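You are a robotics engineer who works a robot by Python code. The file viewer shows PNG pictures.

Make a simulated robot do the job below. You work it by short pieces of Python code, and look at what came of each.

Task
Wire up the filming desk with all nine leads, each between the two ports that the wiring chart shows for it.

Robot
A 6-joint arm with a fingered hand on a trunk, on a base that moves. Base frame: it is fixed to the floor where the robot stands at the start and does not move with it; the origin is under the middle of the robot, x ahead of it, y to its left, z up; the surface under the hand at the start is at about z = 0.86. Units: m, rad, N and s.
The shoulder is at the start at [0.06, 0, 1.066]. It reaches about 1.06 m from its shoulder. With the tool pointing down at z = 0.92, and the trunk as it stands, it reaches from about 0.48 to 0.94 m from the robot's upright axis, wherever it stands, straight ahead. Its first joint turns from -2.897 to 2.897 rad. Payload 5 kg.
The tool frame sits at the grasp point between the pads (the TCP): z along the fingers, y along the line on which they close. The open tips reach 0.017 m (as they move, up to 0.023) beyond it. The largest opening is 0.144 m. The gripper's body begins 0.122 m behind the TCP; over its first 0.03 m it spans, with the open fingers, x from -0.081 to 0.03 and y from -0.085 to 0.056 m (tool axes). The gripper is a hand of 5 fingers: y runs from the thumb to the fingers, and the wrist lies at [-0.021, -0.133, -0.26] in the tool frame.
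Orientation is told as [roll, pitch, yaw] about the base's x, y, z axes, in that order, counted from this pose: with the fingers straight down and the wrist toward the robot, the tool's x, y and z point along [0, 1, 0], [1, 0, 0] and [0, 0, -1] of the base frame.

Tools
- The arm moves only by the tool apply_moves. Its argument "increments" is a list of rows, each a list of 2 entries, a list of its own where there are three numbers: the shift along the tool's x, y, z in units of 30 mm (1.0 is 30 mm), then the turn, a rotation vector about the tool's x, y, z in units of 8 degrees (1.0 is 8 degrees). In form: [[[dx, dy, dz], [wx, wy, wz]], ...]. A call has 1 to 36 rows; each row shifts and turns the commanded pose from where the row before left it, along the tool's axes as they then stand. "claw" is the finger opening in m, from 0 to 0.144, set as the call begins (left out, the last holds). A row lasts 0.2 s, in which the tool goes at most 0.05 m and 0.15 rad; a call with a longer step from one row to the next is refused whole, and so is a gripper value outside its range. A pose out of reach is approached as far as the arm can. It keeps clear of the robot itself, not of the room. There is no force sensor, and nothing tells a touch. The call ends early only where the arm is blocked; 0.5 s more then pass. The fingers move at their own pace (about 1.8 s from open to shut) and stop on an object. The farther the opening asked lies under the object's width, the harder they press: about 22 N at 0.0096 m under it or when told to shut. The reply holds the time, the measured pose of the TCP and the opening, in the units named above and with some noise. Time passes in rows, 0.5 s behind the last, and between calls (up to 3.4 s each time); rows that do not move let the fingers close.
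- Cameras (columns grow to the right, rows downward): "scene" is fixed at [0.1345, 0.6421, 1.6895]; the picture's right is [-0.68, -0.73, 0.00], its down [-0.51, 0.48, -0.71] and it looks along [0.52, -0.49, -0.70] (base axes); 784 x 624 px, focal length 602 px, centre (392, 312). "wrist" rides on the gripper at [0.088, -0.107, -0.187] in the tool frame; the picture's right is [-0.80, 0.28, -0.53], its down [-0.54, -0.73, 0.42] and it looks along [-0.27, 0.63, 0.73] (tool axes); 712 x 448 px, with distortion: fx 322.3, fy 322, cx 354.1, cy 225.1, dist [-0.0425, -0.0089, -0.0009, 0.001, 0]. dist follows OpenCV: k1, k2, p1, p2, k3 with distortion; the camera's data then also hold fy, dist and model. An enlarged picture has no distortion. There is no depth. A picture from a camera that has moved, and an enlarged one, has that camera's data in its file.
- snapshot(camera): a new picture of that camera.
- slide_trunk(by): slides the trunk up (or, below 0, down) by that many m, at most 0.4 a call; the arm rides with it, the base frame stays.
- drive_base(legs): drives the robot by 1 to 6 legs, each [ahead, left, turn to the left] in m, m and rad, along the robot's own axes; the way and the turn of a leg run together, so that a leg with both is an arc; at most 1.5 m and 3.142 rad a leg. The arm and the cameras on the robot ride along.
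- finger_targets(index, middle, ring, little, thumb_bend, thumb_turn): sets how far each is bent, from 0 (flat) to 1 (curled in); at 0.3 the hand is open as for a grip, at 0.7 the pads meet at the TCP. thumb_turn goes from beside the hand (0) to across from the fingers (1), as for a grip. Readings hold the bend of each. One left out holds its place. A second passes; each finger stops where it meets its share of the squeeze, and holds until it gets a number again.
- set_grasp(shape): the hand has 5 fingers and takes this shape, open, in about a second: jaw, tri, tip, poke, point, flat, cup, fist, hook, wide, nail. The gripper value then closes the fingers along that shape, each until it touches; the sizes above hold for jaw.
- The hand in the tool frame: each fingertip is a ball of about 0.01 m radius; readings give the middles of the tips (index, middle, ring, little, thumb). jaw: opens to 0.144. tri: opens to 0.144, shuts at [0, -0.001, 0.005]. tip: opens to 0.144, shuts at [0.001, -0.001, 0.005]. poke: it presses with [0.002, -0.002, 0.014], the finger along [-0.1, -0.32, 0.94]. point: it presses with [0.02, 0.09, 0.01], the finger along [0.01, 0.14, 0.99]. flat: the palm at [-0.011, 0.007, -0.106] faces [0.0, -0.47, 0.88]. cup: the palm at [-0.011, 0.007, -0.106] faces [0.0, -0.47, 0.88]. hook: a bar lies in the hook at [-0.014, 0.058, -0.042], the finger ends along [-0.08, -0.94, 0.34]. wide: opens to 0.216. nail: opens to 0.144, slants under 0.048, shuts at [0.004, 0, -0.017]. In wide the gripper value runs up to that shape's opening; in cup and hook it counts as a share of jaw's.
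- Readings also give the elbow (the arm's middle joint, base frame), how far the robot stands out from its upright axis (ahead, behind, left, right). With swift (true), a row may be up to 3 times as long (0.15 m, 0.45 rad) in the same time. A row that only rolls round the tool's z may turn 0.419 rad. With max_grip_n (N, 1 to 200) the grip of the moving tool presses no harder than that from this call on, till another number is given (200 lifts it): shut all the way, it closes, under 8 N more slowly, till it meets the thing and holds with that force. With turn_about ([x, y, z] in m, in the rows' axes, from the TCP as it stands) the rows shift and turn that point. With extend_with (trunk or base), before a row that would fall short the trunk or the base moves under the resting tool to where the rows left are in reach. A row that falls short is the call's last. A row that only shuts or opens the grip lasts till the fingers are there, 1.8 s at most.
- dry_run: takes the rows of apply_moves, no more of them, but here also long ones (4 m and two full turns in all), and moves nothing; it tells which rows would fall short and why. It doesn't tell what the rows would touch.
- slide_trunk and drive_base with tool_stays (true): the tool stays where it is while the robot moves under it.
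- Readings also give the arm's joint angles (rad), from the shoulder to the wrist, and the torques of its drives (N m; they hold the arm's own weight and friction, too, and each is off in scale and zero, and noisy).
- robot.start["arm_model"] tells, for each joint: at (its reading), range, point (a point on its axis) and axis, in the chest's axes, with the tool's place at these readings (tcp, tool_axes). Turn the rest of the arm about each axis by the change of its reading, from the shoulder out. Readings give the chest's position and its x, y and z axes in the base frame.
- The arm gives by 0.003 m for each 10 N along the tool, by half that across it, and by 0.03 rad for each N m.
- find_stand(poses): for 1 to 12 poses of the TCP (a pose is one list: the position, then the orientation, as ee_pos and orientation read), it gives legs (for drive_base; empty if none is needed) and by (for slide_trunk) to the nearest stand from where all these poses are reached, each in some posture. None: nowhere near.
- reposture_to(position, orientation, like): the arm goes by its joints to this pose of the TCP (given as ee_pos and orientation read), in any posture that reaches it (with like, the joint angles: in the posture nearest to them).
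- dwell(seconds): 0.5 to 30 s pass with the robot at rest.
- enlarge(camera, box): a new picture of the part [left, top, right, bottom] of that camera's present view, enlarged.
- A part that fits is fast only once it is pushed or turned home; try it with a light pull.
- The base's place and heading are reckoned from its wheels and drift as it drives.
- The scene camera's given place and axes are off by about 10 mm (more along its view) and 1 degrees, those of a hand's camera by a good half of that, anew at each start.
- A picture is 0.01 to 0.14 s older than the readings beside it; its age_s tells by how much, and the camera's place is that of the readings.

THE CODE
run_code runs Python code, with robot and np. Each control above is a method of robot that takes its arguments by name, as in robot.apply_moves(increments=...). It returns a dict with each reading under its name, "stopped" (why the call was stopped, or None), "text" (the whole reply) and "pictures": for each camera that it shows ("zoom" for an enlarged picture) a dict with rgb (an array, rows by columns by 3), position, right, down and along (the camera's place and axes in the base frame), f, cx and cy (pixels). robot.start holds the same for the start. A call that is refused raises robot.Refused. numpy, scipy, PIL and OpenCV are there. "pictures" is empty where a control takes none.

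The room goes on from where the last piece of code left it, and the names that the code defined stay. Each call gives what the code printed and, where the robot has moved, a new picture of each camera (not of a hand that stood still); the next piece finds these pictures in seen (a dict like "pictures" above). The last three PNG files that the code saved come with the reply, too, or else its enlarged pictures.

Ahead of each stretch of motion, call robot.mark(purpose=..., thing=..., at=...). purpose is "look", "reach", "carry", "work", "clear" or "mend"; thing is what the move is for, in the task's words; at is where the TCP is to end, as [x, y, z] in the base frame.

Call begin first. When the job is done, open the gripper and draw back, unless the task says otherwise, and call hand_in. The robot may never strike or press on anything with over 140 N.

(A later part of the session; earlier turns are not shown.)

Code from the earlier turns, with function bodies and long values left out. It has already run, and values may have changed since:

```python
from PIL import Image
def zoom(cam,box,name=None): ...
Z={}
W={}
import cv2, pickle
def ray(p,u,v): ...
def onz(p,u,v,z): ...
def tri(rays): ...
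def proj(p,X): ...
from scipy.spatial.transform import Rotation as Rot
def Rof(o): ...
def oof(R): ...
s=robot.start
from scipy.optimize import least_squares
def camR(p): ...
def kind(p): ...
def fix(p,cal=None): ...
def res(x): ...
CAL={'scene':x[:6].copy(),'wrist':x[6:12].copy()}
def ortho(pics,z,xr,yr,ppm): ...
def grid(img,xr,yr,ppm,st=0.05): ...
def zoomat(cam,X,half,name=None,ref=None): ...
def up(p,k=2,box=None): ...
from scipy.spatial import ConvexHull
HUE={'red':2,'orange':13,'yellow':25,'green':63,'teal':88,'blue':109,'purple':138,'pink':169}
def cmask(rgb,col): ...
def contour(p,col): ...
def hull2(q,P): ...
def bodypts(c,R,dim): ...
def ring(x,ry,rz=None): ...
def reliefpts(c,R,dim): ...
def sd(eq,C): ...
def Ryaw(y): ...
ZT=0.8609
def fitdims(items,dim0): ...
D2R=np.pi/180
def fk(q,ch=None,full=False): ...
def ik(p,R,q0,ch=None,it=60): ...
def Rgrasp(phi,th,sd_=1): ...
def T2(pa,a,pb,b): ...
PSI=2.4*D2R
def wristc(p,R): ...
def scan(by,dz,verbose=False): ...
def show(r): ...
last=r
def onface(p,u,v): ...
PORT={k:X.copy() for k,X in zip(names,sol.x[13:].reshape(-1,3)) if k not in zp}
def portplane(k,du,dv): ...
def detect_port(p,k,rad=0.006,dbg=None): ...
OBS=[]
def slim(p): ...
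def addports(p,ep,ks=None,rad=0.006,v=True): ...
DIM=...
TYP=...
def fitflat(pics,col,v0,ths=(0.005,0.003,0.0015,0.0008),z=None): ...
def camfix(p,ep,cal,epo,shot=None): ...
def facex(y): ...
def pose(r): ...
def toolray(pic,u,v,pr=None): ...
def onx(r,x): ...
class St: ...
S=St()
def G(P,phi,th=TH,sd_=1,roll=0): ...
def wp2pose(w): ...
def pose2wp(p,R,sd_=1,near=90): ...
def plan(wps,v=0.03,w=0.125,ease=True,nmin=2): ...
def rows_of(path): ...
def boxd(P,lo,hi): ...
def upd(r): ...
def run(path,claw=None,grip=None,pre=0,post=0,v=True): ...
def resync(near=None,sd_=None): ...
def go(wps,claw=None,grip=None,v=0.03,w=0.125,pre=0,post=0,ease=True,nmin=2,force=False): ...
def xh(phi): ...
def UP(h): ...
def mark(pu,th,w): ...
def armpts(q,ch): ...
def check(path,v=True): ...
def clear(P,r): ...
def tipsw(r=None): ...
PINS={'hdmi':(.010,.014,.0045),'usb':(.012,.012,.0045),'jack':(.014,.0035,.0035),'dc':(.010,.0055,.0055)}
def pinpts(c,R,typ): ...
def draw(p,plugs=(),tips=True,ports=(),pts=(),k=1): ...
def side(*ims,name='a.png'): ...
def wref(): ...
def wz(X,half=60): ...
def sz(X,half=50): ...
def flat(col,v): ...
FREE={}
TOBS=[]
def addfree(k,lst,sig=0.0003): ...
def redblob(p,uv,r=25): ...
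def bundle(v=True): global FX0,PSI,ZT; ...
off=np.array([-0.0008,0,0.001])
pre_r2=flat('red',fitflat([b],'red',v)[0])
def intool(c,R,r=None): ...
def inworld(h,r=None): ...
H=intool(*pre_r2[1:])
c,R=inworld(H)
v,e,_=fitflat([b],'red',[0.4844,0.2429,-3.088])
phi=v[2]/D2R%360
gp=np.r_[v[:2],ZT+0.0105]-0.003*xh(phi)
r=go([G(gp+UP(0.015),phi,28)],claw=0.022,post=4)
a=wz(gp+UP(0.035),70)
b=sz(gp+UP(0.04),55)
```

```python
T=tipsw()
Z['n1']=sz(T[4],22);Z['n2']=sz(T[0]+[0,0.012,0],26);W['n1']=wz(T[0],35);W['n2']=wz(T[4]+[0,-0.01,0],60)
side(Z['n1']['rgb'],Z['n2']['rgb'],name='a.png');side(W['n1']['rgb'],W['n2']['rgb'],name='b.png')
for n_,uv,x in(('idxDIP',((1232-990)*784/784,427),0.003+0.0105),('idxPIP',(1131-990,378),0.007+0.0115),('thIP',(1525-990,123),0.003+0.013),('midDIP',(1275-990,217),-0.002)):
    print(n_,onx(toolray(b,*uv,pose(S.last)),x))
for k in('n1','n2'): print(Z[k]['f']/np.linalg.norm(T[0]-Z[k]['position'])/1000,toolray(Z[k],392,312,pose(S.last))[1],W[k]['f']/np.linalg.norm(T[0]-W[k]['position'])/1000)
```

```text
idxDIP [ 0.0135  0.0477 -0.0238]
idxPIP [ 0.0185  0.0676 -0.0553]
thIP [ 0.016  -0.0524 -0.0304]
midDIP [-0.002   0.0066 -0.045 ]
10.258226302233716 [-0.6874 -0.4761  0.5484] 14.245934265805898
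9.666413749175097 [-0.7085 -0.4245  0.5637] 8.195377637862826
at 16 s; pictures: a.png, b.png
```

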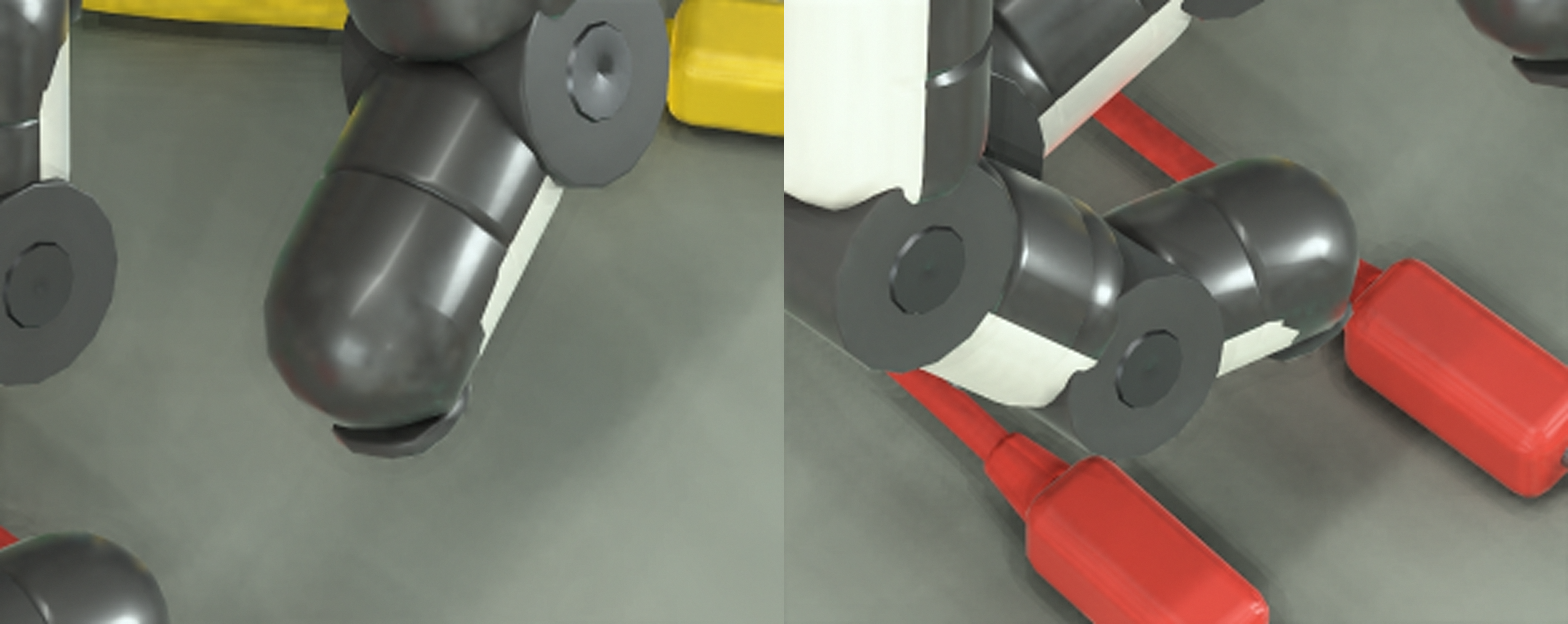

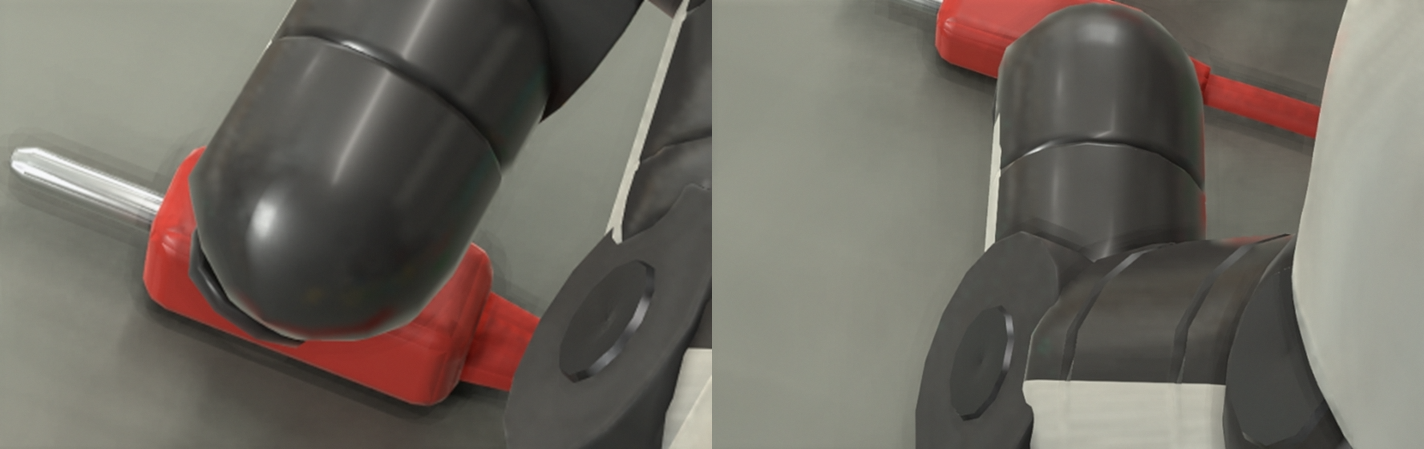

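```python
robot.mark(purpose='mend',thing='red lead',at=[0.487,0.243,0.878])
r=go([G(gp+UP(0.024),phi,28)])
r=robot.set_grasp(shape='tip');upd(r)
r=run([S.w],claw=0.02)
gp=np.r_[v[:2],0.8738]-0.003*xh(phi);off=np.array([-0.0008,0,0.002])
r=go([G(gp-off,phi,28)],v=0.010)
print(r['fingertips'],tipsw()[[0,4]])
r=run([S.w],claw=0.0,grip=5,post=2)
print(r['fingertips'],r['bend'],tipsw()[[0,4]])
a=wz(gp);b=sz(gp+UP(0.002),25)
side(draw(a,[flat('red',v)]),draw(b,[flat('red',v)],tips=False))
```

```text
rows 2 clear rack/shelf/chart/table [0.062 0.014 0.023 0.039] [(0, 53), (0, 36), (0, 51), (0, 2)] lim 0.66 q6 2.16 dq 0.01 err 0.0000 [ 0.04  0.42  1.5  -0.17  2.17 -2.34]
t 17.1 stop None err mm [-0.7 -0.1 -0.2] mrad [1. 1. 0.] w 0.021 tq [0.13, -23.38, 0.74, -14.79, 2.01, 2.23, -0.34]
t 20.7 stop None err mm [-0.6 -0.3 -0.4] mrad [-1.  1.  0.] w 0.0213 tq [-0.36, -23.77, 1.03, -14.92, 2.04, 2.24, -0.19]
rows 4 clear rack/shelf/chart/table [0.056 0.013 0.023 0.021] [(3, 52), (3, 51), (0, 51), (3, 2)] lim 0.66 q6 2.11 dq 0.03 err 0.0000 [ 0.04  0.44  1.53 -0.13  2.11 -2.33]
t 21.9 stop None err mm [ 0.5 -0.6  1.5] mrad [-0.  1. -1.] w 0.021 tq [-0.86, -22.61, 1.17, -13.89, 1.84, 1.53, -0.41]
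[[0.0008, 0.0196, 0.0053], [-0.0115, -0.0054, -0.0666], [-0.0351, -0.0104, -0.0789], [-0.0516, -0.0121, -0.0866], [0.002, -0.0206, 0.0041]] [[0.4857 0.2627 0.8734]
 [0.4883 0.2226 0.875 ]]
t 23.8 stop None err mm [ 0.5 -0.7  1.6] mrad [-2. -2.  0.] w 0.0082 tq [-0.77, -22.34, 0.53, -13.29, 1.89, 1.64, -0.48]
[[0.0026, 0.0125, 0.0063], [-0.0114, -0.0052, -0.0792], [-0.0352, -0.0086, -0.0889], [-0.0523, -0.0086, -0.0966], [0.0021, -0.0165, 0.0041]] [0.68, 0.99, 1.0, 1.0, 0.67, 1.0] [[0.4842 0.2553 0.8734]
 [0.4879 0.2265 0.8752]]
at 24 s; pictures: scene, wrist, a.png
```

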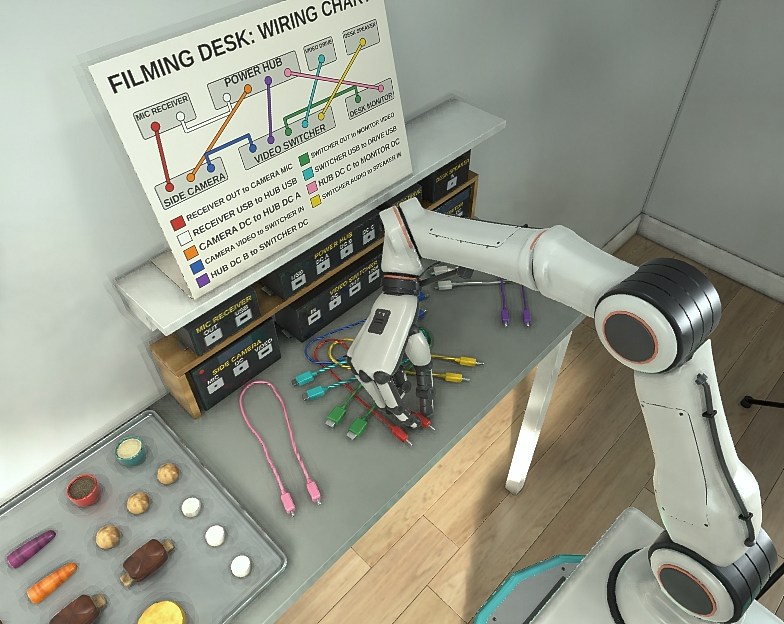

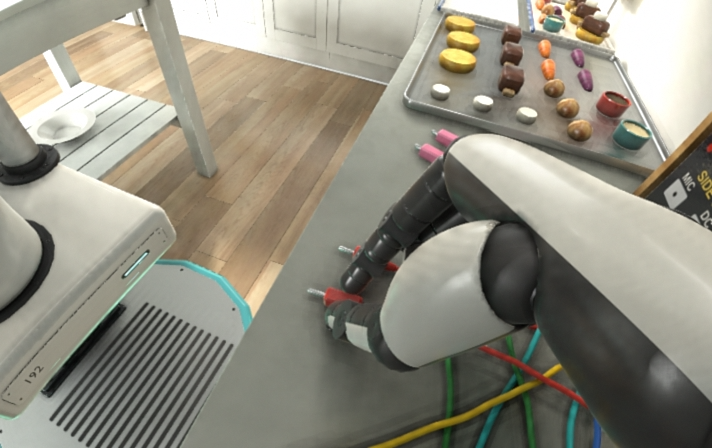

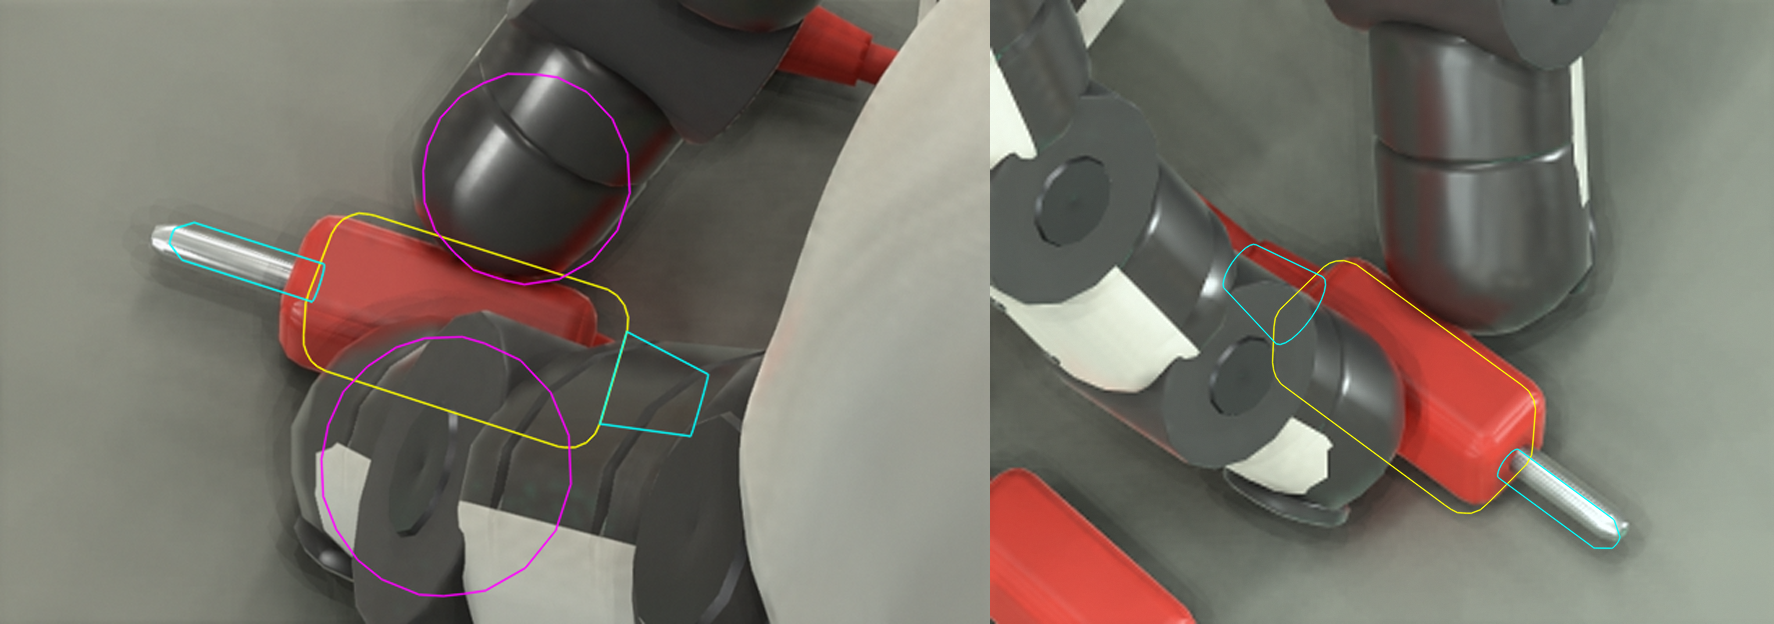

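```python
vv=fitflat([b],'red',v)[0];H=intool(*flat('red',vv)[1:]);print(H)
mark('carry','red lead',G(PORT['cam_mic']-0.045*xh(2.3),2.3,28))
r=go([G(gp+UP(0.012),phi,28)],v=0.005)
print(r['fingertips'])
c,R=inworld(H);a=wz(c);b=sz(c,25)
side(draw(a,[('red',c,R)]),draw(b,[('red',c,R)],tips=False))
```

```text
(array([ 0.0006, -0.0027,  0.0134]), array([[ 0.8739,  0.1312,  0.468 ],
       [ 0.1495, -0.9888, -0.002 ],
       [ 0.4625,  0.0717, -0.8837]]))
rows 5 clear rack/shelf/chart/table [0.056 0.013 0.023 0.023] [(0, 52), (0, 51), (4, 51), (0, 2)] lim 0.66 q6 2.12 dq 0.01 err 0.0000 [ 0.04  0.43  1.51 -0.15  2.15 -2.34]
t 25.3 stop None err mm [ 0.4 -1.2  0.8] mrad [ 0. -2.  2.] w 0.008 tq [-0.98, -24.48, 1.07, -15.22, 2.05, 2.25, -0.19]
[[0.0012, 0.012, 0.006], [-0.0129, -0.0039, -0.0769], [-0.0363, -0.008, -0.0879], [-0.0516, -0.0097, -0.0944], [0.0006, -0.0163, 0.0045]]
at 25 s; pictures: scene, wrist, a.png
```

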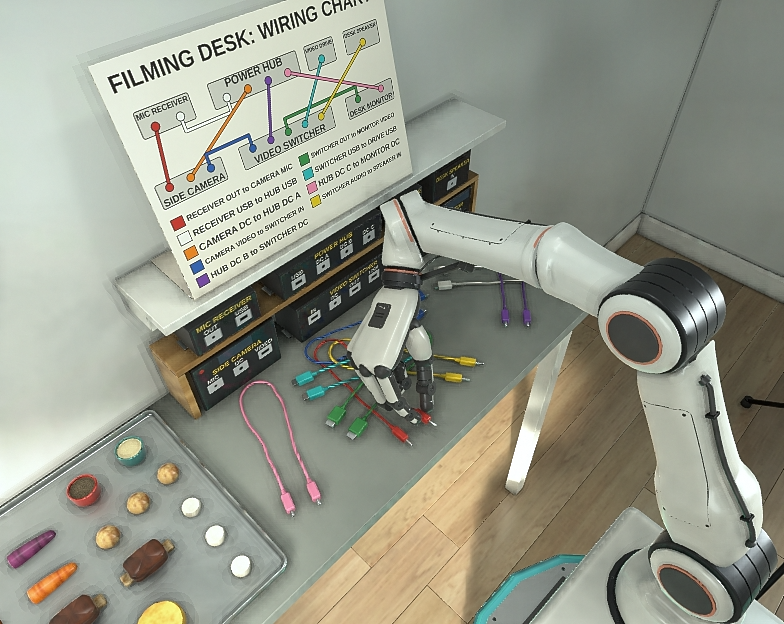

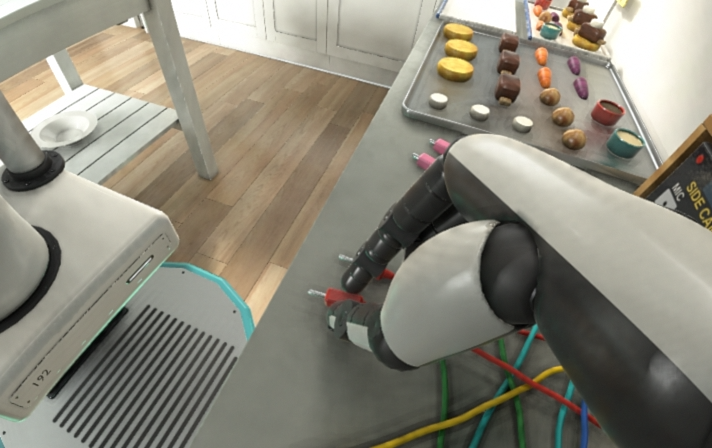

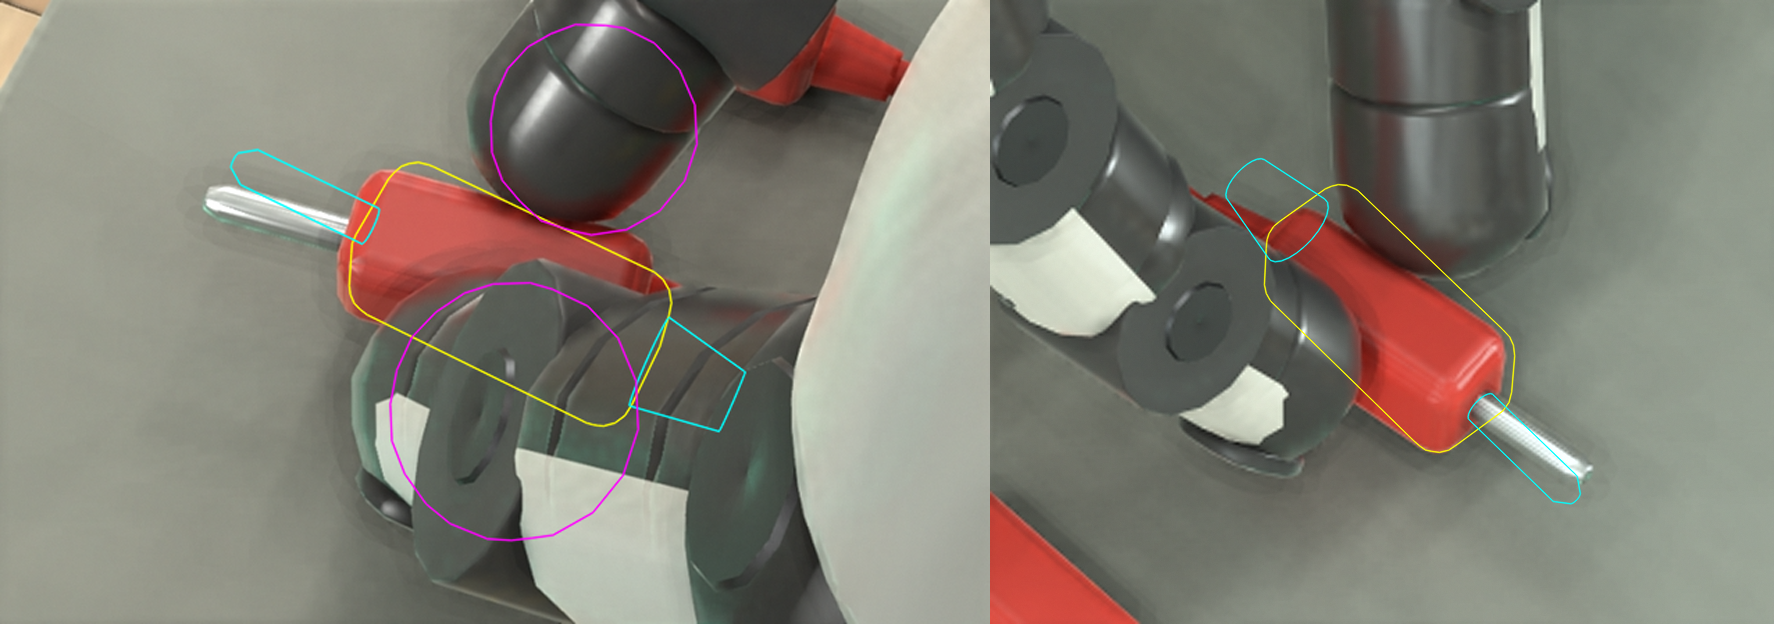

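```python
from scipy.ndimage import map_coordinates,gaussian_filter,gaussian_filter1d
def fingercaps(r=None):
    r=r or S.last;p,R=pose(r);F=np.array(r['fingertips']);i,t=F[0],F[4]
    dip=i+[0.001,0.0145,-0.022];pip=dip+[0.002,0.017,-0.033];ip=t+[0,-0.012,-0.028];mp=ip+[0.002,-0.016,-0.04]
    caps=[(i,dip,.0105),(dip,dip,.0145),(dip,pip,.011),(pip,pip,.016),(pip,[0.012,0.042,-0.088],.013),(t,ip,.0115),(ip,ip,.0175),(ip,mp,.013),(mp,[0.004,-0.045,-0.11],.022)]
    return [(p+R@np.array(a),p+R@np.array(b),r_) for a,b,r_ in caps]
def occluded(o,P,caps,m=0.0012):
    D=P-o;L=np.linalg.norm(D,axis=1);D=D/L[:,None];out=np.zeros(len(P),bool)
    for a,b,r_ in caps:
        for t in np.linspace(0,1,8 if np.linalg.norm(a-b)>1e-6 else 1):
            c=a+t*(b-a)-o;s_=D@c;d2=c@c-s_**2
            out|=(d2<(r_+m)**2)&(s_<L+0.001)
    return out
def hull3(q,P,step):
    uv=proj(q,P).T;Hh=ConvexHull(uv);V=Hh.vertices;A,B=uv[V],uv[np.roll(V,-1)];l=np.linalg.norm(B-A,axis=1);cs=np.r_[0,np.cumsum(l)]
    t=np.arange(0,cs[-1],step);i=np.searchsorted(cs,t,side='right')-1;f=((t-cs[i])/l[i])[:,None]
    n=(B-A)[i]/l[i][:,None];return P[V][i]*(1-f)+P[np.roll(V,-1)][i]*f,np.c_[n[:,1],-n[:,0]],Hh.equations
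def collike(rgb,col):
    f=cv2.GaussianBlur(rgb,(0,0),1).astype(np.float32)
    if col=='white': return np.clip(f.min(2)/200,0,1)
    hsv=cv2.cvtColor(f/255,cv2.COLOR_RGB2HSV);dh=np.abs((hsv[...,0]-2*HUE[col]+180)%360-180)
    ch=(f.max(2)-f.min(2));return np.clip(ch/(70 if col in('pink','purple') else 80),0,1)*np.exp(-(dh/26)**4)
def fit6(pics,col,c0,R0_,pts=(),sig=(0.004,0.2),Rs=(0.003,0.002,0.0012,0.0007,0.0005),caps=None,basis=None,usepin=True,v=True,piv=None):
    typ=TYP[col];caps=fingercaps() if caps is None else caps;I=np.eye(3);O=np.zeros(3)
    Pb,Pp,Pr=bodypts(O,I,DIM[typ]),pinpts(O,I,typ),reliefpts(O,I,DIM[typ])
    D=[(fix(p),collike(p['rgb'],col),cv2.GaussianBlur(p['rgb'],(0,0),1.2).astype(np.float32)) for p in pics]
    sg=np.r_[[sig[0]]*3,[sig[1]]*3] if len(sig)==2 else np.array(sig);piv=O if piv is None else piv
    def ap(x):
        R=R0_@Rot.from_rotvec(x[3:]).as_matrix();return c0+R0_@(x[:3]+piv)-R@piv,R
    x=np.zeros(6)
    for Rr in Rs:
        c,R=ap(x);M=[]
        for q,lk,im in D:
            k=q['f']/((c-q['position'])@q['along']);st=k*0.0005;h,w=lk.shape
            Xb,nb,eb=hull3(q,c+Pb@R.T,st);Xp,np_,ep=hull3(q,c+Pp@R.T,st*0.7);_,_,er=hull3(q,c+Pr@R.T,st)
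            ub,up_=proj(q,Xb).T,proj(q,Xp).T
            okb=(sd(ep,ub)>k*0.0008)&(sd(er,ub)>k*0.001)&~occluded(q['position'],Xb,caps);okp=(sd(eb,up_)>k*0.001)&~occluded(q['position'],Xp,caps)&usepin
            t=np.arange(-int(Rr*k)-4,int(Rr*k)+5)
            for X,n,u,ok,isb in((Xb,nb,ub,okb,1),(Xp,np_,up_,okp,0)):
                ok=ok&(u[:,0]>5)&(u[:,1]>5)&(u[:,0]<w-5)&(u[:,1]<h-5)
                if ok.sum()==0: continue
                X,n,u=X[ok],n[ok],u[ok];SS=u[:,None]+t[None,:,None]*n[:,None]-0.5;co=[SS[...,1],SS[...,0]]
                if isb: g=-gaussian_filter1d(map_coordinates(lk,co,order=1,mode='nearest'),1.5,axis=1,order=1);thr=0.04
                else:
                    g=np.sqrt(sum(gaussian_filter1d(map_coordinates(im[...,j],co,order=1,mode='nearest'),1.3,axis=1,order=1)**2 for j in range(3)));g=np.minimum(g,9)+0.05*g;thr=3
                j=(g*np.exp(-0.5*(t/(Rr*k))**2)).argmax(1);gm=g[np.arange(len(j)),j];good=gm>thr
                M.append((q,((X-c)@R)[good],n[good],(u+t[j][:,None]*n)[good],k,1.0 if isb else 0.7))
        def f(x):
            c,R=ap(x);r=[((proj(q,c+X@R.T).T-tg)*n).sum(1)/k*1000 for q,X,n,tg,k,w_ in M]
            sc=max(0.2,Rr*250);r=[w_[5]*np.sign(a)*sc*np.sqrt(np.log1p((a/sc)**2))/0.7 for a,w_ in zip(r,M)]
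            for ip,Xl,uv in pts:
                q=D[ip][0];r.append((proj(q,c+R@np.array(Xl))-uv)/(q['f']/((c-q['position'])@q['along']))/0.00015)
            return np.concatenate(r+[x/sg])
        so=least_squares(f,x,x_scale=sg);x=so.x
    cov=np.sqrt(np.diag(np.linalg.inv(so.jac.T@so.jac)))
    if v: print('fit d',(x[:3]*1000).round(1),(x[3:]/D2R).round(1),'+-',(cov[:3]*1000).round(1),(cov[3:]/D2R).round(1),'n',[len(m[1]) for m in M],'rms',round(np.sqrt(np.mean(so.fun**2))*0.7,2))
    return ap(x)
def ypr(R): return (Rot.from_matrix(R).as_euler('ZYX')/D2R).round(1)
def tipl(col): return np.array([0.014+PINS[TYP[col]][0],0,0])
c,R=fit6([a,b],'red',c,Ryaw(phi*D2R));print(c,ypr(R),intool(c,R)[0])
side(draw(a,[('red',c,R)],tips=False),draw(b,[('red',c,R)],tips=False))
```

```text
fit d [-1.2 -1.6 -1.7] [ 1.8 -2.4  2.5] +- [0.2 0.2 0.3] [3.4 1.1 0.7] n [19, 72, 74, 54] rms 0.11
[0.484  0.2412 0.8777] [-173.    -2.5    1.7] [-0.0013 -0.0011  0.0144]
at 25 s; pictures: a.png
```

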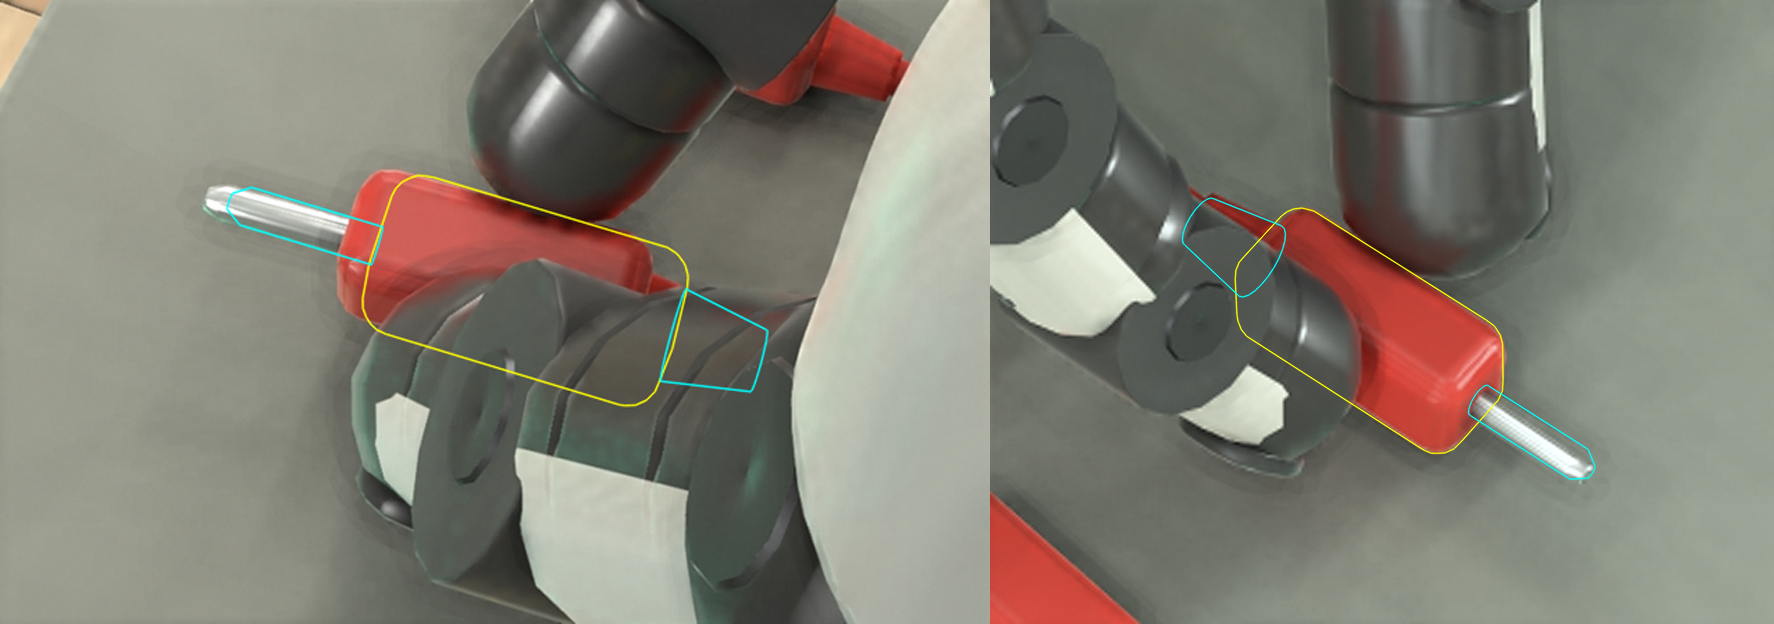

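```python
W['m5']=zoom('wrist',[400,80,560,175]);W['i5']=zoom('wrist',[300,240,400,310]);W['l5']=zoom('wrist',[630,110,712,230])
ims=[draw(W[k],tips=False,pts=list(FREE.values())) for k in('m5','i5','l5','m4')]
Image.fromarray(np.vstack([np.hstack(ims[:2]),np.hstack(ims[2:])])).save('a.png')
for k in('m5','i5','l5','m4'):
    print(k,{n_:proj(fix(W[k]),X).round(1) for n_,X in FREE.items() if 0<proj(fix(W[k]),X)[0]<712 and 0<proj(fix(W[k]),X)[1]<449},W[k]['f'])
for h in S.hist[-8:]: print(h['t'],h['ee_pos'],h['orientation'],fk(np.array(h['joint angles']),np.array(h['chest position']))[0]-h['ee_pos'])
```

```text
m5 {'m1': array([175.2, 112.4]), 'm2': array([357.8, 159.9]), 'm3': array([546.4, 210.2]), 'p0tip': array([140.1, 282. ])} 1382.6
i5 {'r1tip': array([141.8, 321.6]), 'r0tip': array([304.2,  93.4])} 2053.3
l5 {'led': array([559.7, 183.3])} 1096.9
m4 {'m1': array([168.7,  81.6]), 'm2': array([331.3,  91.4]), 'm3': array([489.3, 101.9]), 'p0tip': array([195.6, 253.5])} 1296.0
13.7 [0.491, 0.2588, 0.9205] [0.488, 0.003, 1.277] [-0.0014  0.0002 -0.    ]
16.2 [0.4883, 0.2439, 0.8915] [0.49, 0.001, 1.65] [ 0.0006  0.0001 -0.0005]
17.1 [0.4884, 0.2439, 0.8987] [0.49, -0.001, 1.65] [0.0006 0.0003 0.0012]
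18.0 [0.4885, 0.2437, 0.8985] [0.49, 0.001, 1.65] [0.0005 0.0005 0.0014]
20.7 [0.4885, 0.2437, 0.8985] [0.49, 0.001, 1.65] [0.0011 0.0004 0.0019]
21.9 [0.4904, 0.2434, 0.8777] [0.49, 0.0, 1.649] [-0.0007  0.0001  0.0002]
23.8 [0.4904, 0.2433, 0.8778] [0.487, 0.002, 1.65] [-0.0007 -0.      0.0002]
25.3 [0.4895, 0.2428, 0.891] [0.487, 0.0, 1.652] [-0.0002  0.0002  0.0007]
at 25 s; pictures: a.png
```

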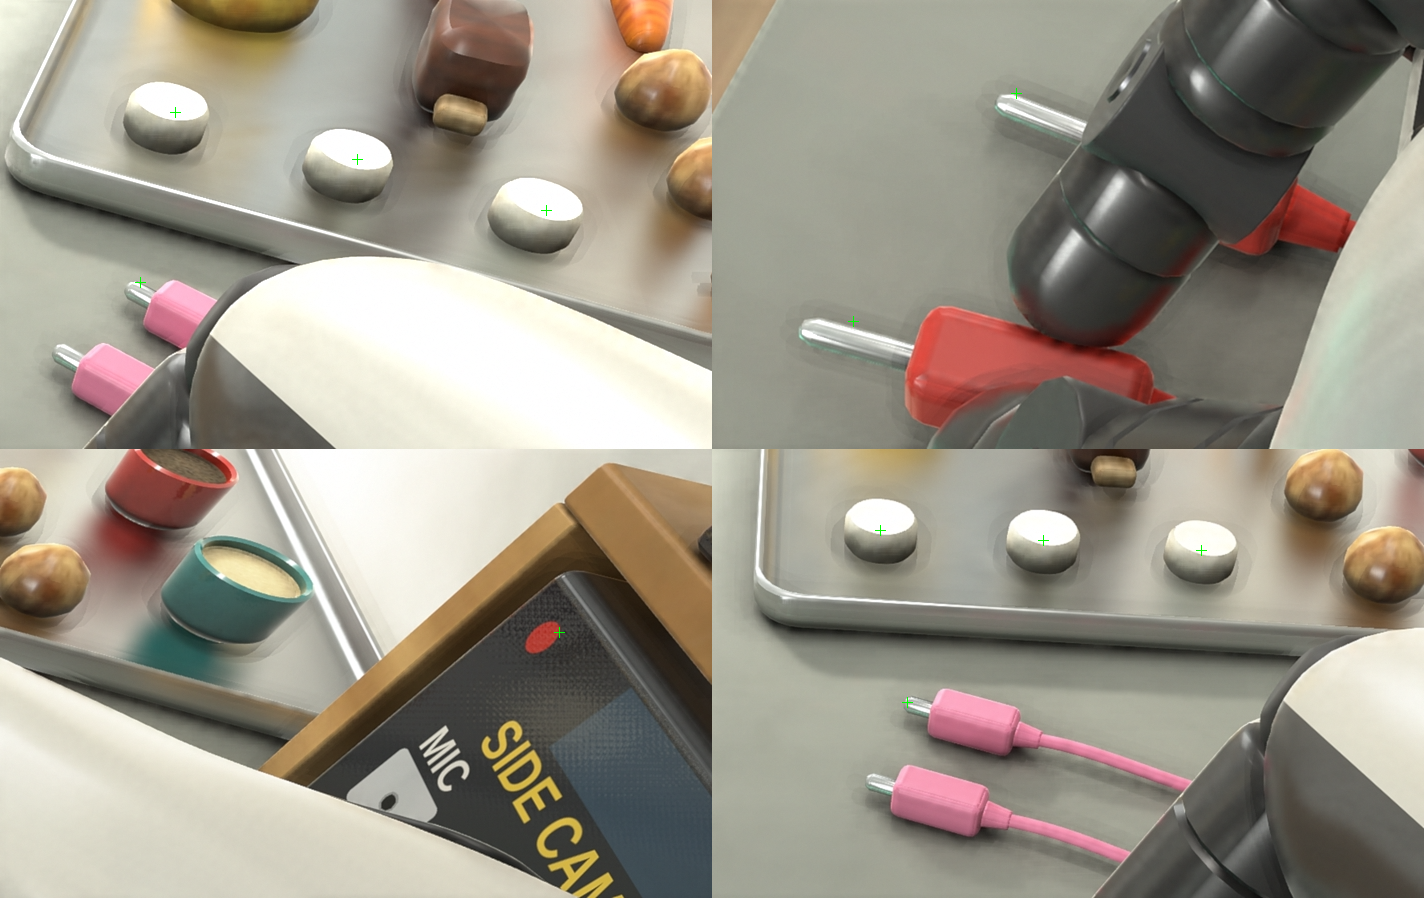

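```python
def norm_view(p,f=1400,box=(0.2,-0.33,0.62,-0.08)):
    xs=np.arange(box[0],box[2],1/f);ys=np.arange(box[1],box[3],1/f);X,Y=np.meshgrid(xs,ys)
    return cv2.remap(p['rgb'],(X*p['f']+p['cx']-.5).astype(np.float32),(Y*p['f']+p['cy']-.5).astype(np.float32),cv2.INTER_LINEAR)
A,B=norm_view(W['m3']),norm_view(W['m5'])
Image.fromarray(np.hstack([A,np.dstack([A[...,1],B[...,1],B[...,1]])])).save('a.png')
for k in('r2','m4','m5'):
    p=W[k];h=min(S.hist,key=lambda h:np.linalg.norm(np.array(h['ee_pos'])+Rof(h['orientation'])@[0.088,-0.107,-0.187]-p['position']))
    pp,RR=pose(h);print(k,h['t'],RR.T@(p['position']-pp),(RR.T@camR(p)).ravel(),p['age_s'])
pp,RR=pose(s);p=s['pictures']['wrist'];print(RR.T@(p['position']-pp),(RR.T@camR(p)).ravel())
for i in range(3):
    r=robot.snapshot(camera='wrist');p=r['pictures']['wrist'];print(r.get('t'),r.get('ee_pos'),r.get('orientation'),p['position'],p['along'],p['age_s'])
```

```text
r2 9.2 [ 0.0853 -0.1066 -0.1865] [-0.7971 -0.5407 -0.2689  0.2817 -0.7268  0.6264 -0.5342  0.4235  0.7316] 0.128
m4 13.7 [ 0.0882 -0.1077 -0.1865] [-0.7963 -0.5429 -0.2666  0.2838 -0.7246  0.628  -0.5342  0.4244  0.7311] 0.135
m5 25.3 [ 0.0878 -0.1079 -0.1855] [-0.7974 -0.5415 -0.2663  0.284  -0.7262  0.626  -0.5324  0.4236  0.7329] 0.116
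[ 0.0884 -0.1074 -0.188 ] [-0.7951 -0.5448 -0.2663  0.2864 -0.7244  0.6271 -0.5346  0.4224  0.732 ]
None None None [0.5074 0.136  1.096 ] [-0.158   0.6153 -0.7723] 0.116
None None None [0.5074 0.136  1.096 ] [-0.158   0.6153 -0.7723] 0.116
None None None [0.5074 0.136  1.096 ] [-0.158   0.6153 -0.7723] 0.116
at 25 s; pictures: a.png
```

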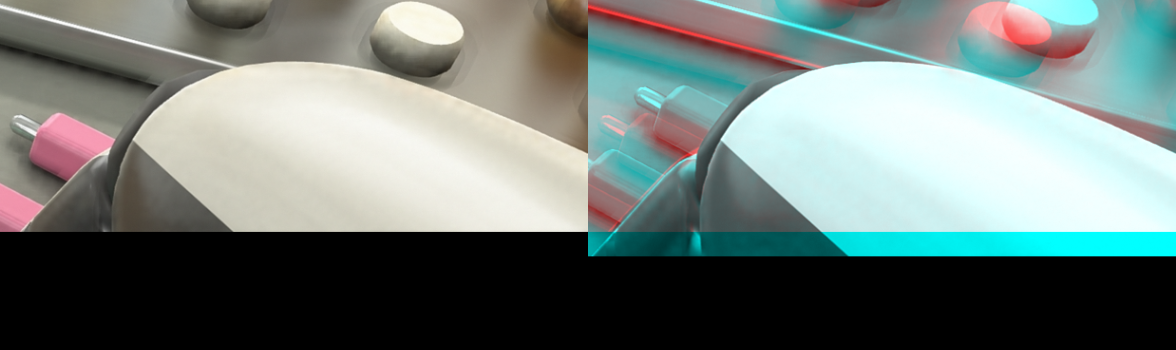

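```python
MP=np.array([0.088,-0.107,-0.187]);MR=Rot.from_matrix([np.array([[-0.7971,-0.5407,-0.2689],[0.2817,-0.7268,0.6264],[-0.5342,0.4235,0.7316]]),np.array([[-0.7974,-0.5415,-0.2663],[0.284,-0.7262,0.626],[-0.5324,0.4236,0.7329]]),np.array([[-0.7951,-0.5448,-0.2663],[0.2864,-0.7244,0.6271],[-0.5346,0.4224,0.732]])]).mean().as_matrix()
def repose(p,h):
    pp,RR=pose(h);p['pos_raw']=p.get('pos_raw',p['position']);p['position']=pp+RR@MP;p['right'],p['down'],p['along']=(RR@MR).T;return p
allh=[s,last]+S.hist
def nearest_h(p,t=None): return min(allh,key=lambda h:np.linalg.norm(np.array(h['ee_pos'])+Rof(h['orientation'])@MP-p.get('pos_raw',p['position'])))
h128=[h for h in S.hist if h['t']==12.8][0];h92=[h for h in S.hist if h['t']==9.2][0]
key={tuple(W['m4']['position']):h128,tuple(W['r2']['position']):h92,tuple(W['m5']['position']):S.last,tuple(W['left2']['position']):last,tuple(W['a']['position']):s}
for p in list(W.values())+[o[1] for o in OBS]+[o[1] for o in TOBS]+[a]:
    if kind(p)=='wrist' and 'pos_raw' not in p and tuple(p['position']) in key: repose(p,key[tuple(p['position'])])
def zoom(cam,box,name=None):
    p=dict(robot.enlarge(camera=cam,box=box)['pictures']['zoom'])
    if cam=='wrist': repose(p,S.last)
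    if name: Image.fromarray(p['rgb']).save(name)
    return p
def wref(): return repose(dict(s['pictures']['wrist']),S.last)
def wz(X,half=60): return zoomat('wrist',X,half,ref=wref())
addfree('m1',[(W['m5'],(166,117.5),1),(W['m4'],(169,82),1)]);addfree('m2',[(W['m5'],(348,165),1),(W['m4'],(331,92.5),1)]);addfree('m3',[(W['m5'],(535.5,215),1),(W['m4'],(489,103),1)])
addfree('led',[(W['l5'],redblob(W['l5'],(543,188)),1)],0.00015)
addfree('r0tip',[(W['i5'],(285,102),1)],0.0004);addfree('p0tip',[(W['m5'],(126,289),1),(W['m4'],(193,254),1)],0.0004)
addports(W['l5'],1,['cam_mic'])
CAL['wrist']=np.zeros(6)
so=bundle()
c,R=fit6([a,b],'red',c,R);print(c,ypr(R),intool(c,R)[0])
side(draw(a,[('red',c,R)]),draw(b,[('red',c,R)]))
```

```text
cam_mic [-0.1  2.6 -1. ] 4.8 4.5 | 
cost 58.84450120949877 282 scene [ 0.0059  0.0115 -0.005  -0.0282  0.0027  0.0104] wrist [ 0.0015 -0.0006 -0.0005 -0.0002 -0.0023 -0.0011] +- [0.0008 0.0009 0.0011 0.0021 0.0032 0.0032]
psi 2.281671183363946 fx0,zt,zl,zu [0.7502 0.8612 0.9071 1.0072] +- [0.0009 0.001  0.0009 0.0009] {0: array([-0.0005, -0.0008, -0.    ]), 1: array([0., 0., 0.])}
tool obs [array([-1.5, -1.1]), array([0.7, 0.1]), array([ 0.3, -0.4])]
shots [array([-0.1, -0.2, -0.2, -1.8,  0.9, -2.2]), array([-0.2, -0.2,  0.2,  1. ,  0.7,  1.6]), array([ 0.3,  0.4, -0.7, -1.3, -0.2, -0.4]), array([-0. , -0.1,  0.3,  1. , -0. , -0. ])]
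fit d [0.6 0.4 1.4] [0.7 0.2 0.4] +- [0.2 0.2 0.3] [3.6 1.  0.7] n [37, 78, 78, 56] rms 0.12
[0.4835 0.2408 0.8791] [-172.7   -2.3    2.4] [-0.0001 -0.0015  0.0134]
at 25 s; pictures: a.png
```

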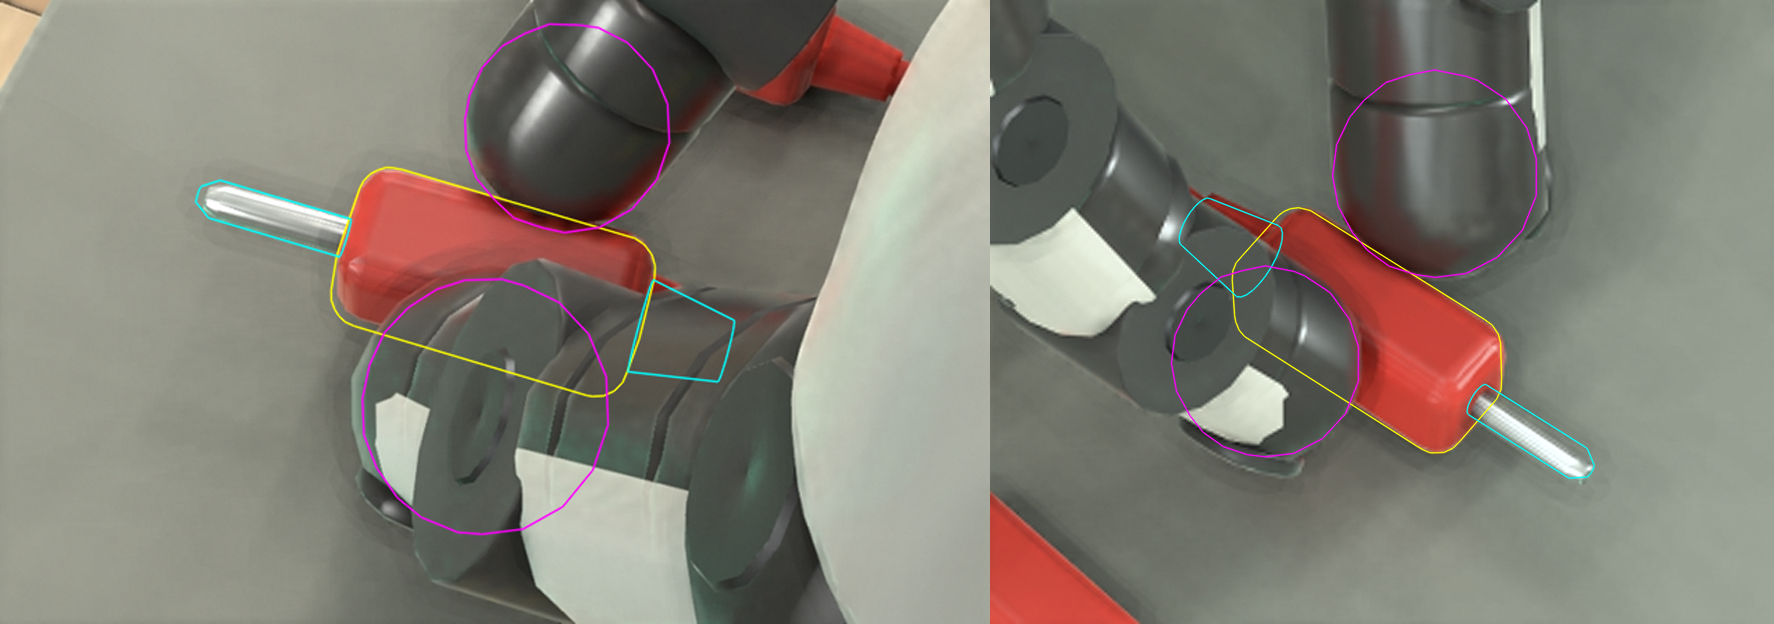

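```python
H=intool(c,R)
def NV(): return xh(PSI/D2R)
def wp_for(H,col,port,gap,roll=0,dl=(0,0),dang=(0,0),sd_=1):
    "way point that puts the plug tip `gap` in front of the port (negative: inside); dl=(left,up)"
    Rd=Rot.from_euler('ZY',[PSI+dang[0]*D2R,dang[1]*D2R]).as_matrix()
    if TYP[col] in('jack','dc'):
        a=H[1][:,0];y=np.array([0,-1.*sd_,0]);y=y-a*(a@y);y/=np.linalg.norm(y);Rt=np.c_[a,y,np.cross(a,y)]
    else: Rt=H[1]
    Rh=Rd@Rot.from_euler('x',roll*D2R).as_matrix()@Rt.T
    X=PORT[port]-gap*NV()+dl[0]*xh(PSI/D2R+90)+UP(dl[1])
    return pose2wp(X-Rh@(H[0]+H[1]@tipl(col)),Rh,sd_,0)
wi=wp_for(H,'red','cam_mic',0.006);print(wi)
mark('carry','red lead',wi)
wm=G(wi[:3]+[-0.03,-0.012,0.006],35,wi[4])
r=go([G([0.495,0.27,0.925],160,28),G([0.57,0.37,0.95],95,30),wm])
print(r['fingertips'])
def look(col,H,ports=(),hw=60,hs=30,scene=True,**kw):
    c,R=inworld(H);m=c+R@[0.012,0,0];pics=[wz(m,hw)]+([sz(m,hs)] if scene else [])
    c,R=fit6(pics,col,c,R,**kw);H2=intool(c,R)
    print('plug',c,ypr(R),'in tool',H2[0],'tip moved in hand',(1000*(H2[0]+H2[1]@tipl(col)-H[0]-H[1]@tipl(col))).round(1))
    ims=[draw(p,[(col,c,R)],tips=False,ports=ports) for p in pics]
    side(*[cv2.resize(i,None,fx=449/i.shape[0],fy=449/i.shape[0],interpolation=cv2.INTER_AREA) for i in ims]);S.pics=pics
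    return H2
H2=look('red',H)
```

```text
[ 0.7027  0.4502  0.9147 -0.3979 25.5764  1.      0.    ]
rows 23 clear rack/shelf/chart/table [0.039 0.019 0.029 0.041] [(22, 3), (0, 52), (0, 67), (0, 2)] lim 0.51 q6 0.48 dq 0.45 err 0.0000 [-0.65  0.27  1.63 -1.14  1.18  1.81]
t 30.4 stop None err mm [-1.  -0.5 -1. ] mrad [-3.  3.  2.] w 0.0 tq [-0.01, -24.86, 0.77, -17.67, -2.47, -0.85, -0.21]
[[0.0023, 0.0058, 0.0059], [-0.0125, -0.005, -0.076], [-0.0349, -0.0093, -0.0869], [-0.0516, -0.0097, -0.0944], [-0.0002, -0.0115, 0.0053]]
fit d [ 0.   0.1 -0. ] [ 0.  -0.6 -1.1] +- [4.  2.5 3.7] [11.5 10.3  7.4] n [0, 22, 0] rms 0.11
plug [0.6742 0.4401 0.9121] [36.6 -0.3  2.5] in tool [-0.0001 -0.0015  0.0134] tip moved in hand [ 0.1  0.5 -0.2]
at 31 s; pictures: scene, wrist, a.png
```

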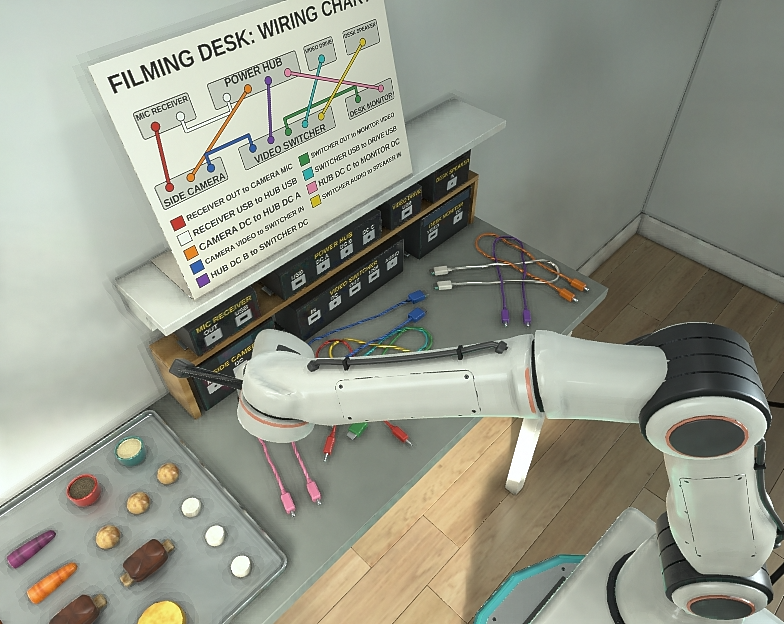

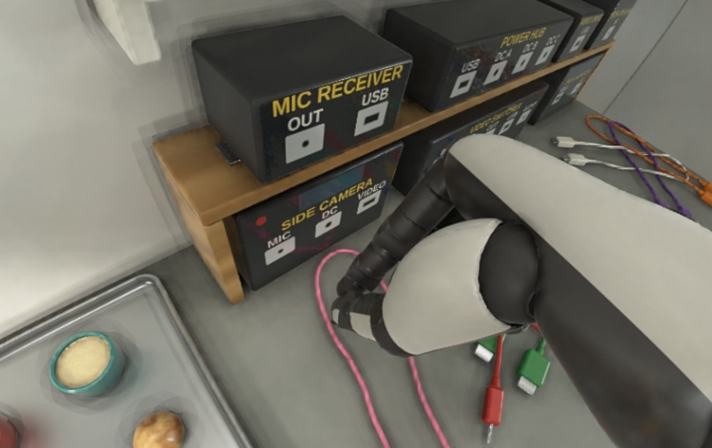

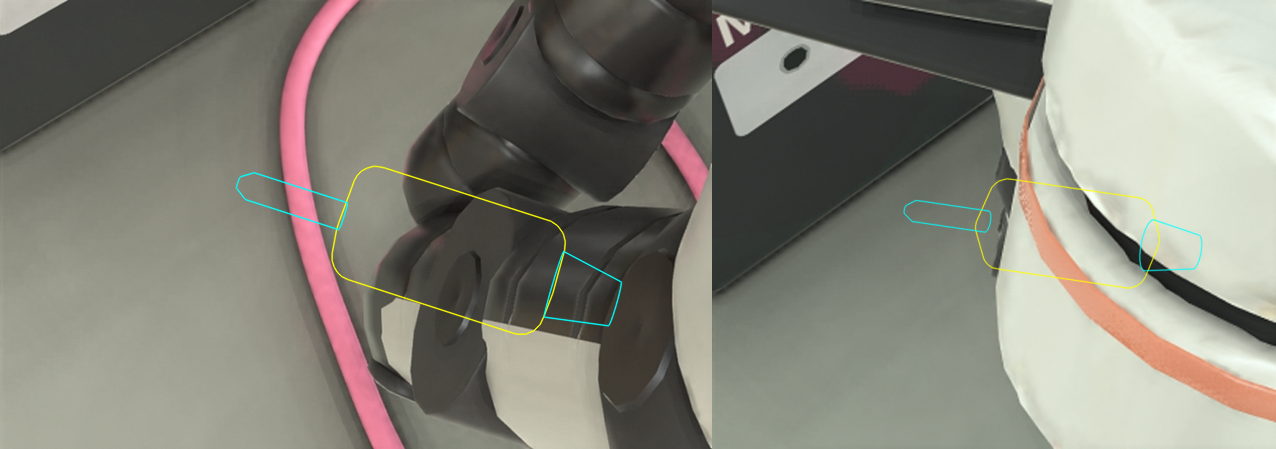

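```python
W['q1']=zoom('wrist',[240,190,400,290]);W['q2']=zoom('wrist',[270,90,410,178]);W['q3']=zoom('wrist',[440,10,630,130])
for k in('q1','q2','q3'): addports(W[k],1)
addfree('led',[(W['q1'],redblob(W['q1'],proj(fix(W['q1']),FREE['led'])),1)],0.00015)
so=bundle()
a=zoom('wrist',[420,320,600,448]);b=zoom('scene',[300,400,420,470])
P1=onz(fix(a),*proj(fix(a),onz(fix(wref()),493,405,ZT+0.006)),ZT+0.006);P2=onz(fix(wref()),490,440,ZT+0.006);print(P1,P2)
def fitlying(pics,col,c0,phi,caps=[],Rs=(0.005,0.003,0.002,0.0012,0.0007,0.0005),v=True):
    c,R=fit6(pics,col,np.r_[c0[:2],ZT+DIM[TYP[col]][2]/2],Ryaw(phi*D2R),sig=(0.006,0.006,0.0002,0.01,0.01,0.3),caps=caps,Rs=Rs,v=v)
    return c,R,np.arctan2(R[1,0],R[0,0])/D2R
c,R,phi=fitlying([a],'red',P1,np.arctan2(*(P2-P1)[1::-1])/D2R);print(c,phi)
side(draw(a,[('red',c,R)],tips=False),draw(b,[('red',c,R)],tips=False))
```

```text
cam_mic [-0.1  2.3  0.2] 4.8 4.5 | cam_dc [-0.1  2.7  0. ] 6.5 6.5 | cam_vid [-0.1  2.9 -0.2] 14.8 5.2 | 
rec_out [-0.1  2.6 -0.5] 4.8 4.2 | rec_usb [-0.1  2.9 -0.6] 13.2 5.5 | 
hub_usb [-0.1  3.4 -0.9] 13.2 5.8 | hub_a [-0.1  3.5 -1. ] 6.8 6.5 | sw_usb [-0.1  2.8 -1.2] 11.2 4.5 | sw_aud [-0.1  2.4 -1.4] 4.2 4.5 | hub_b [-0.1  3.5 -1.1] 6.2 6.5 | hub_c [-0.1  3.2 -1.2] 6.8 6.8 | drv_usb [-0.1  2.7 -1.4] 13.2 6.0 | spk_in [-0.1  1.5 -1.7] 4.5 4.5 | mon_vid [-0.1  1.6 -1.8] 14.8 6.0 | mon_dc [-0.   0.4 -2.2] 6.2 6.2 | 
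cost 67.72696370762327 320 scene [ 0.0082  0.0088 -0.0097 -0.0303 -0.0002  0.0097] wrist [ 0.0027 -0.0011 -0.0026  0.0006 -0.0063 -0.0014] +- [0.0005 0.0007 0.0008 0.0013 0.0018 0.0022]
psi 2.3053827038861003 fx0,zt,zl,zu [0.7517 0.8606 0.9067 1.0074] +- [0.0005 0.001  0.0008 0.0008] {0: array([ 0.0002, -0.0017,  0.    ]), 1: array([0., 0., 0.])}
tool obs [array([-2. , -0.5]), array([ 0.7, -0.3]), array([ 0.3, -0.6])]
shots [array([-0.2, -0.1, -0. ,  0.7,  1.4,  1.1]), array([ 0.3,  0.3, -0.8, -1.6, -0.2, -0.4]), array([-0.1, -0.1,  0.3,  0.6,  0.2, -0.2]), array([-0. , -0.1,  0.5, -1.1, -0.2,  0.4])]
[0.549  0.3779 0.8666] [0.5352 0.3996 0.8666]
fit d [ 0.6 -0.2  0. ] [-0.   0.1 -2.5] +- [0.1 0.1 0.2] [0.5 0.6 0.4] n [139, 89] rms 0.05
[0.5489 0.3786 0.8668] 120.08778213651517
at 32 s; pictures: a.png
```

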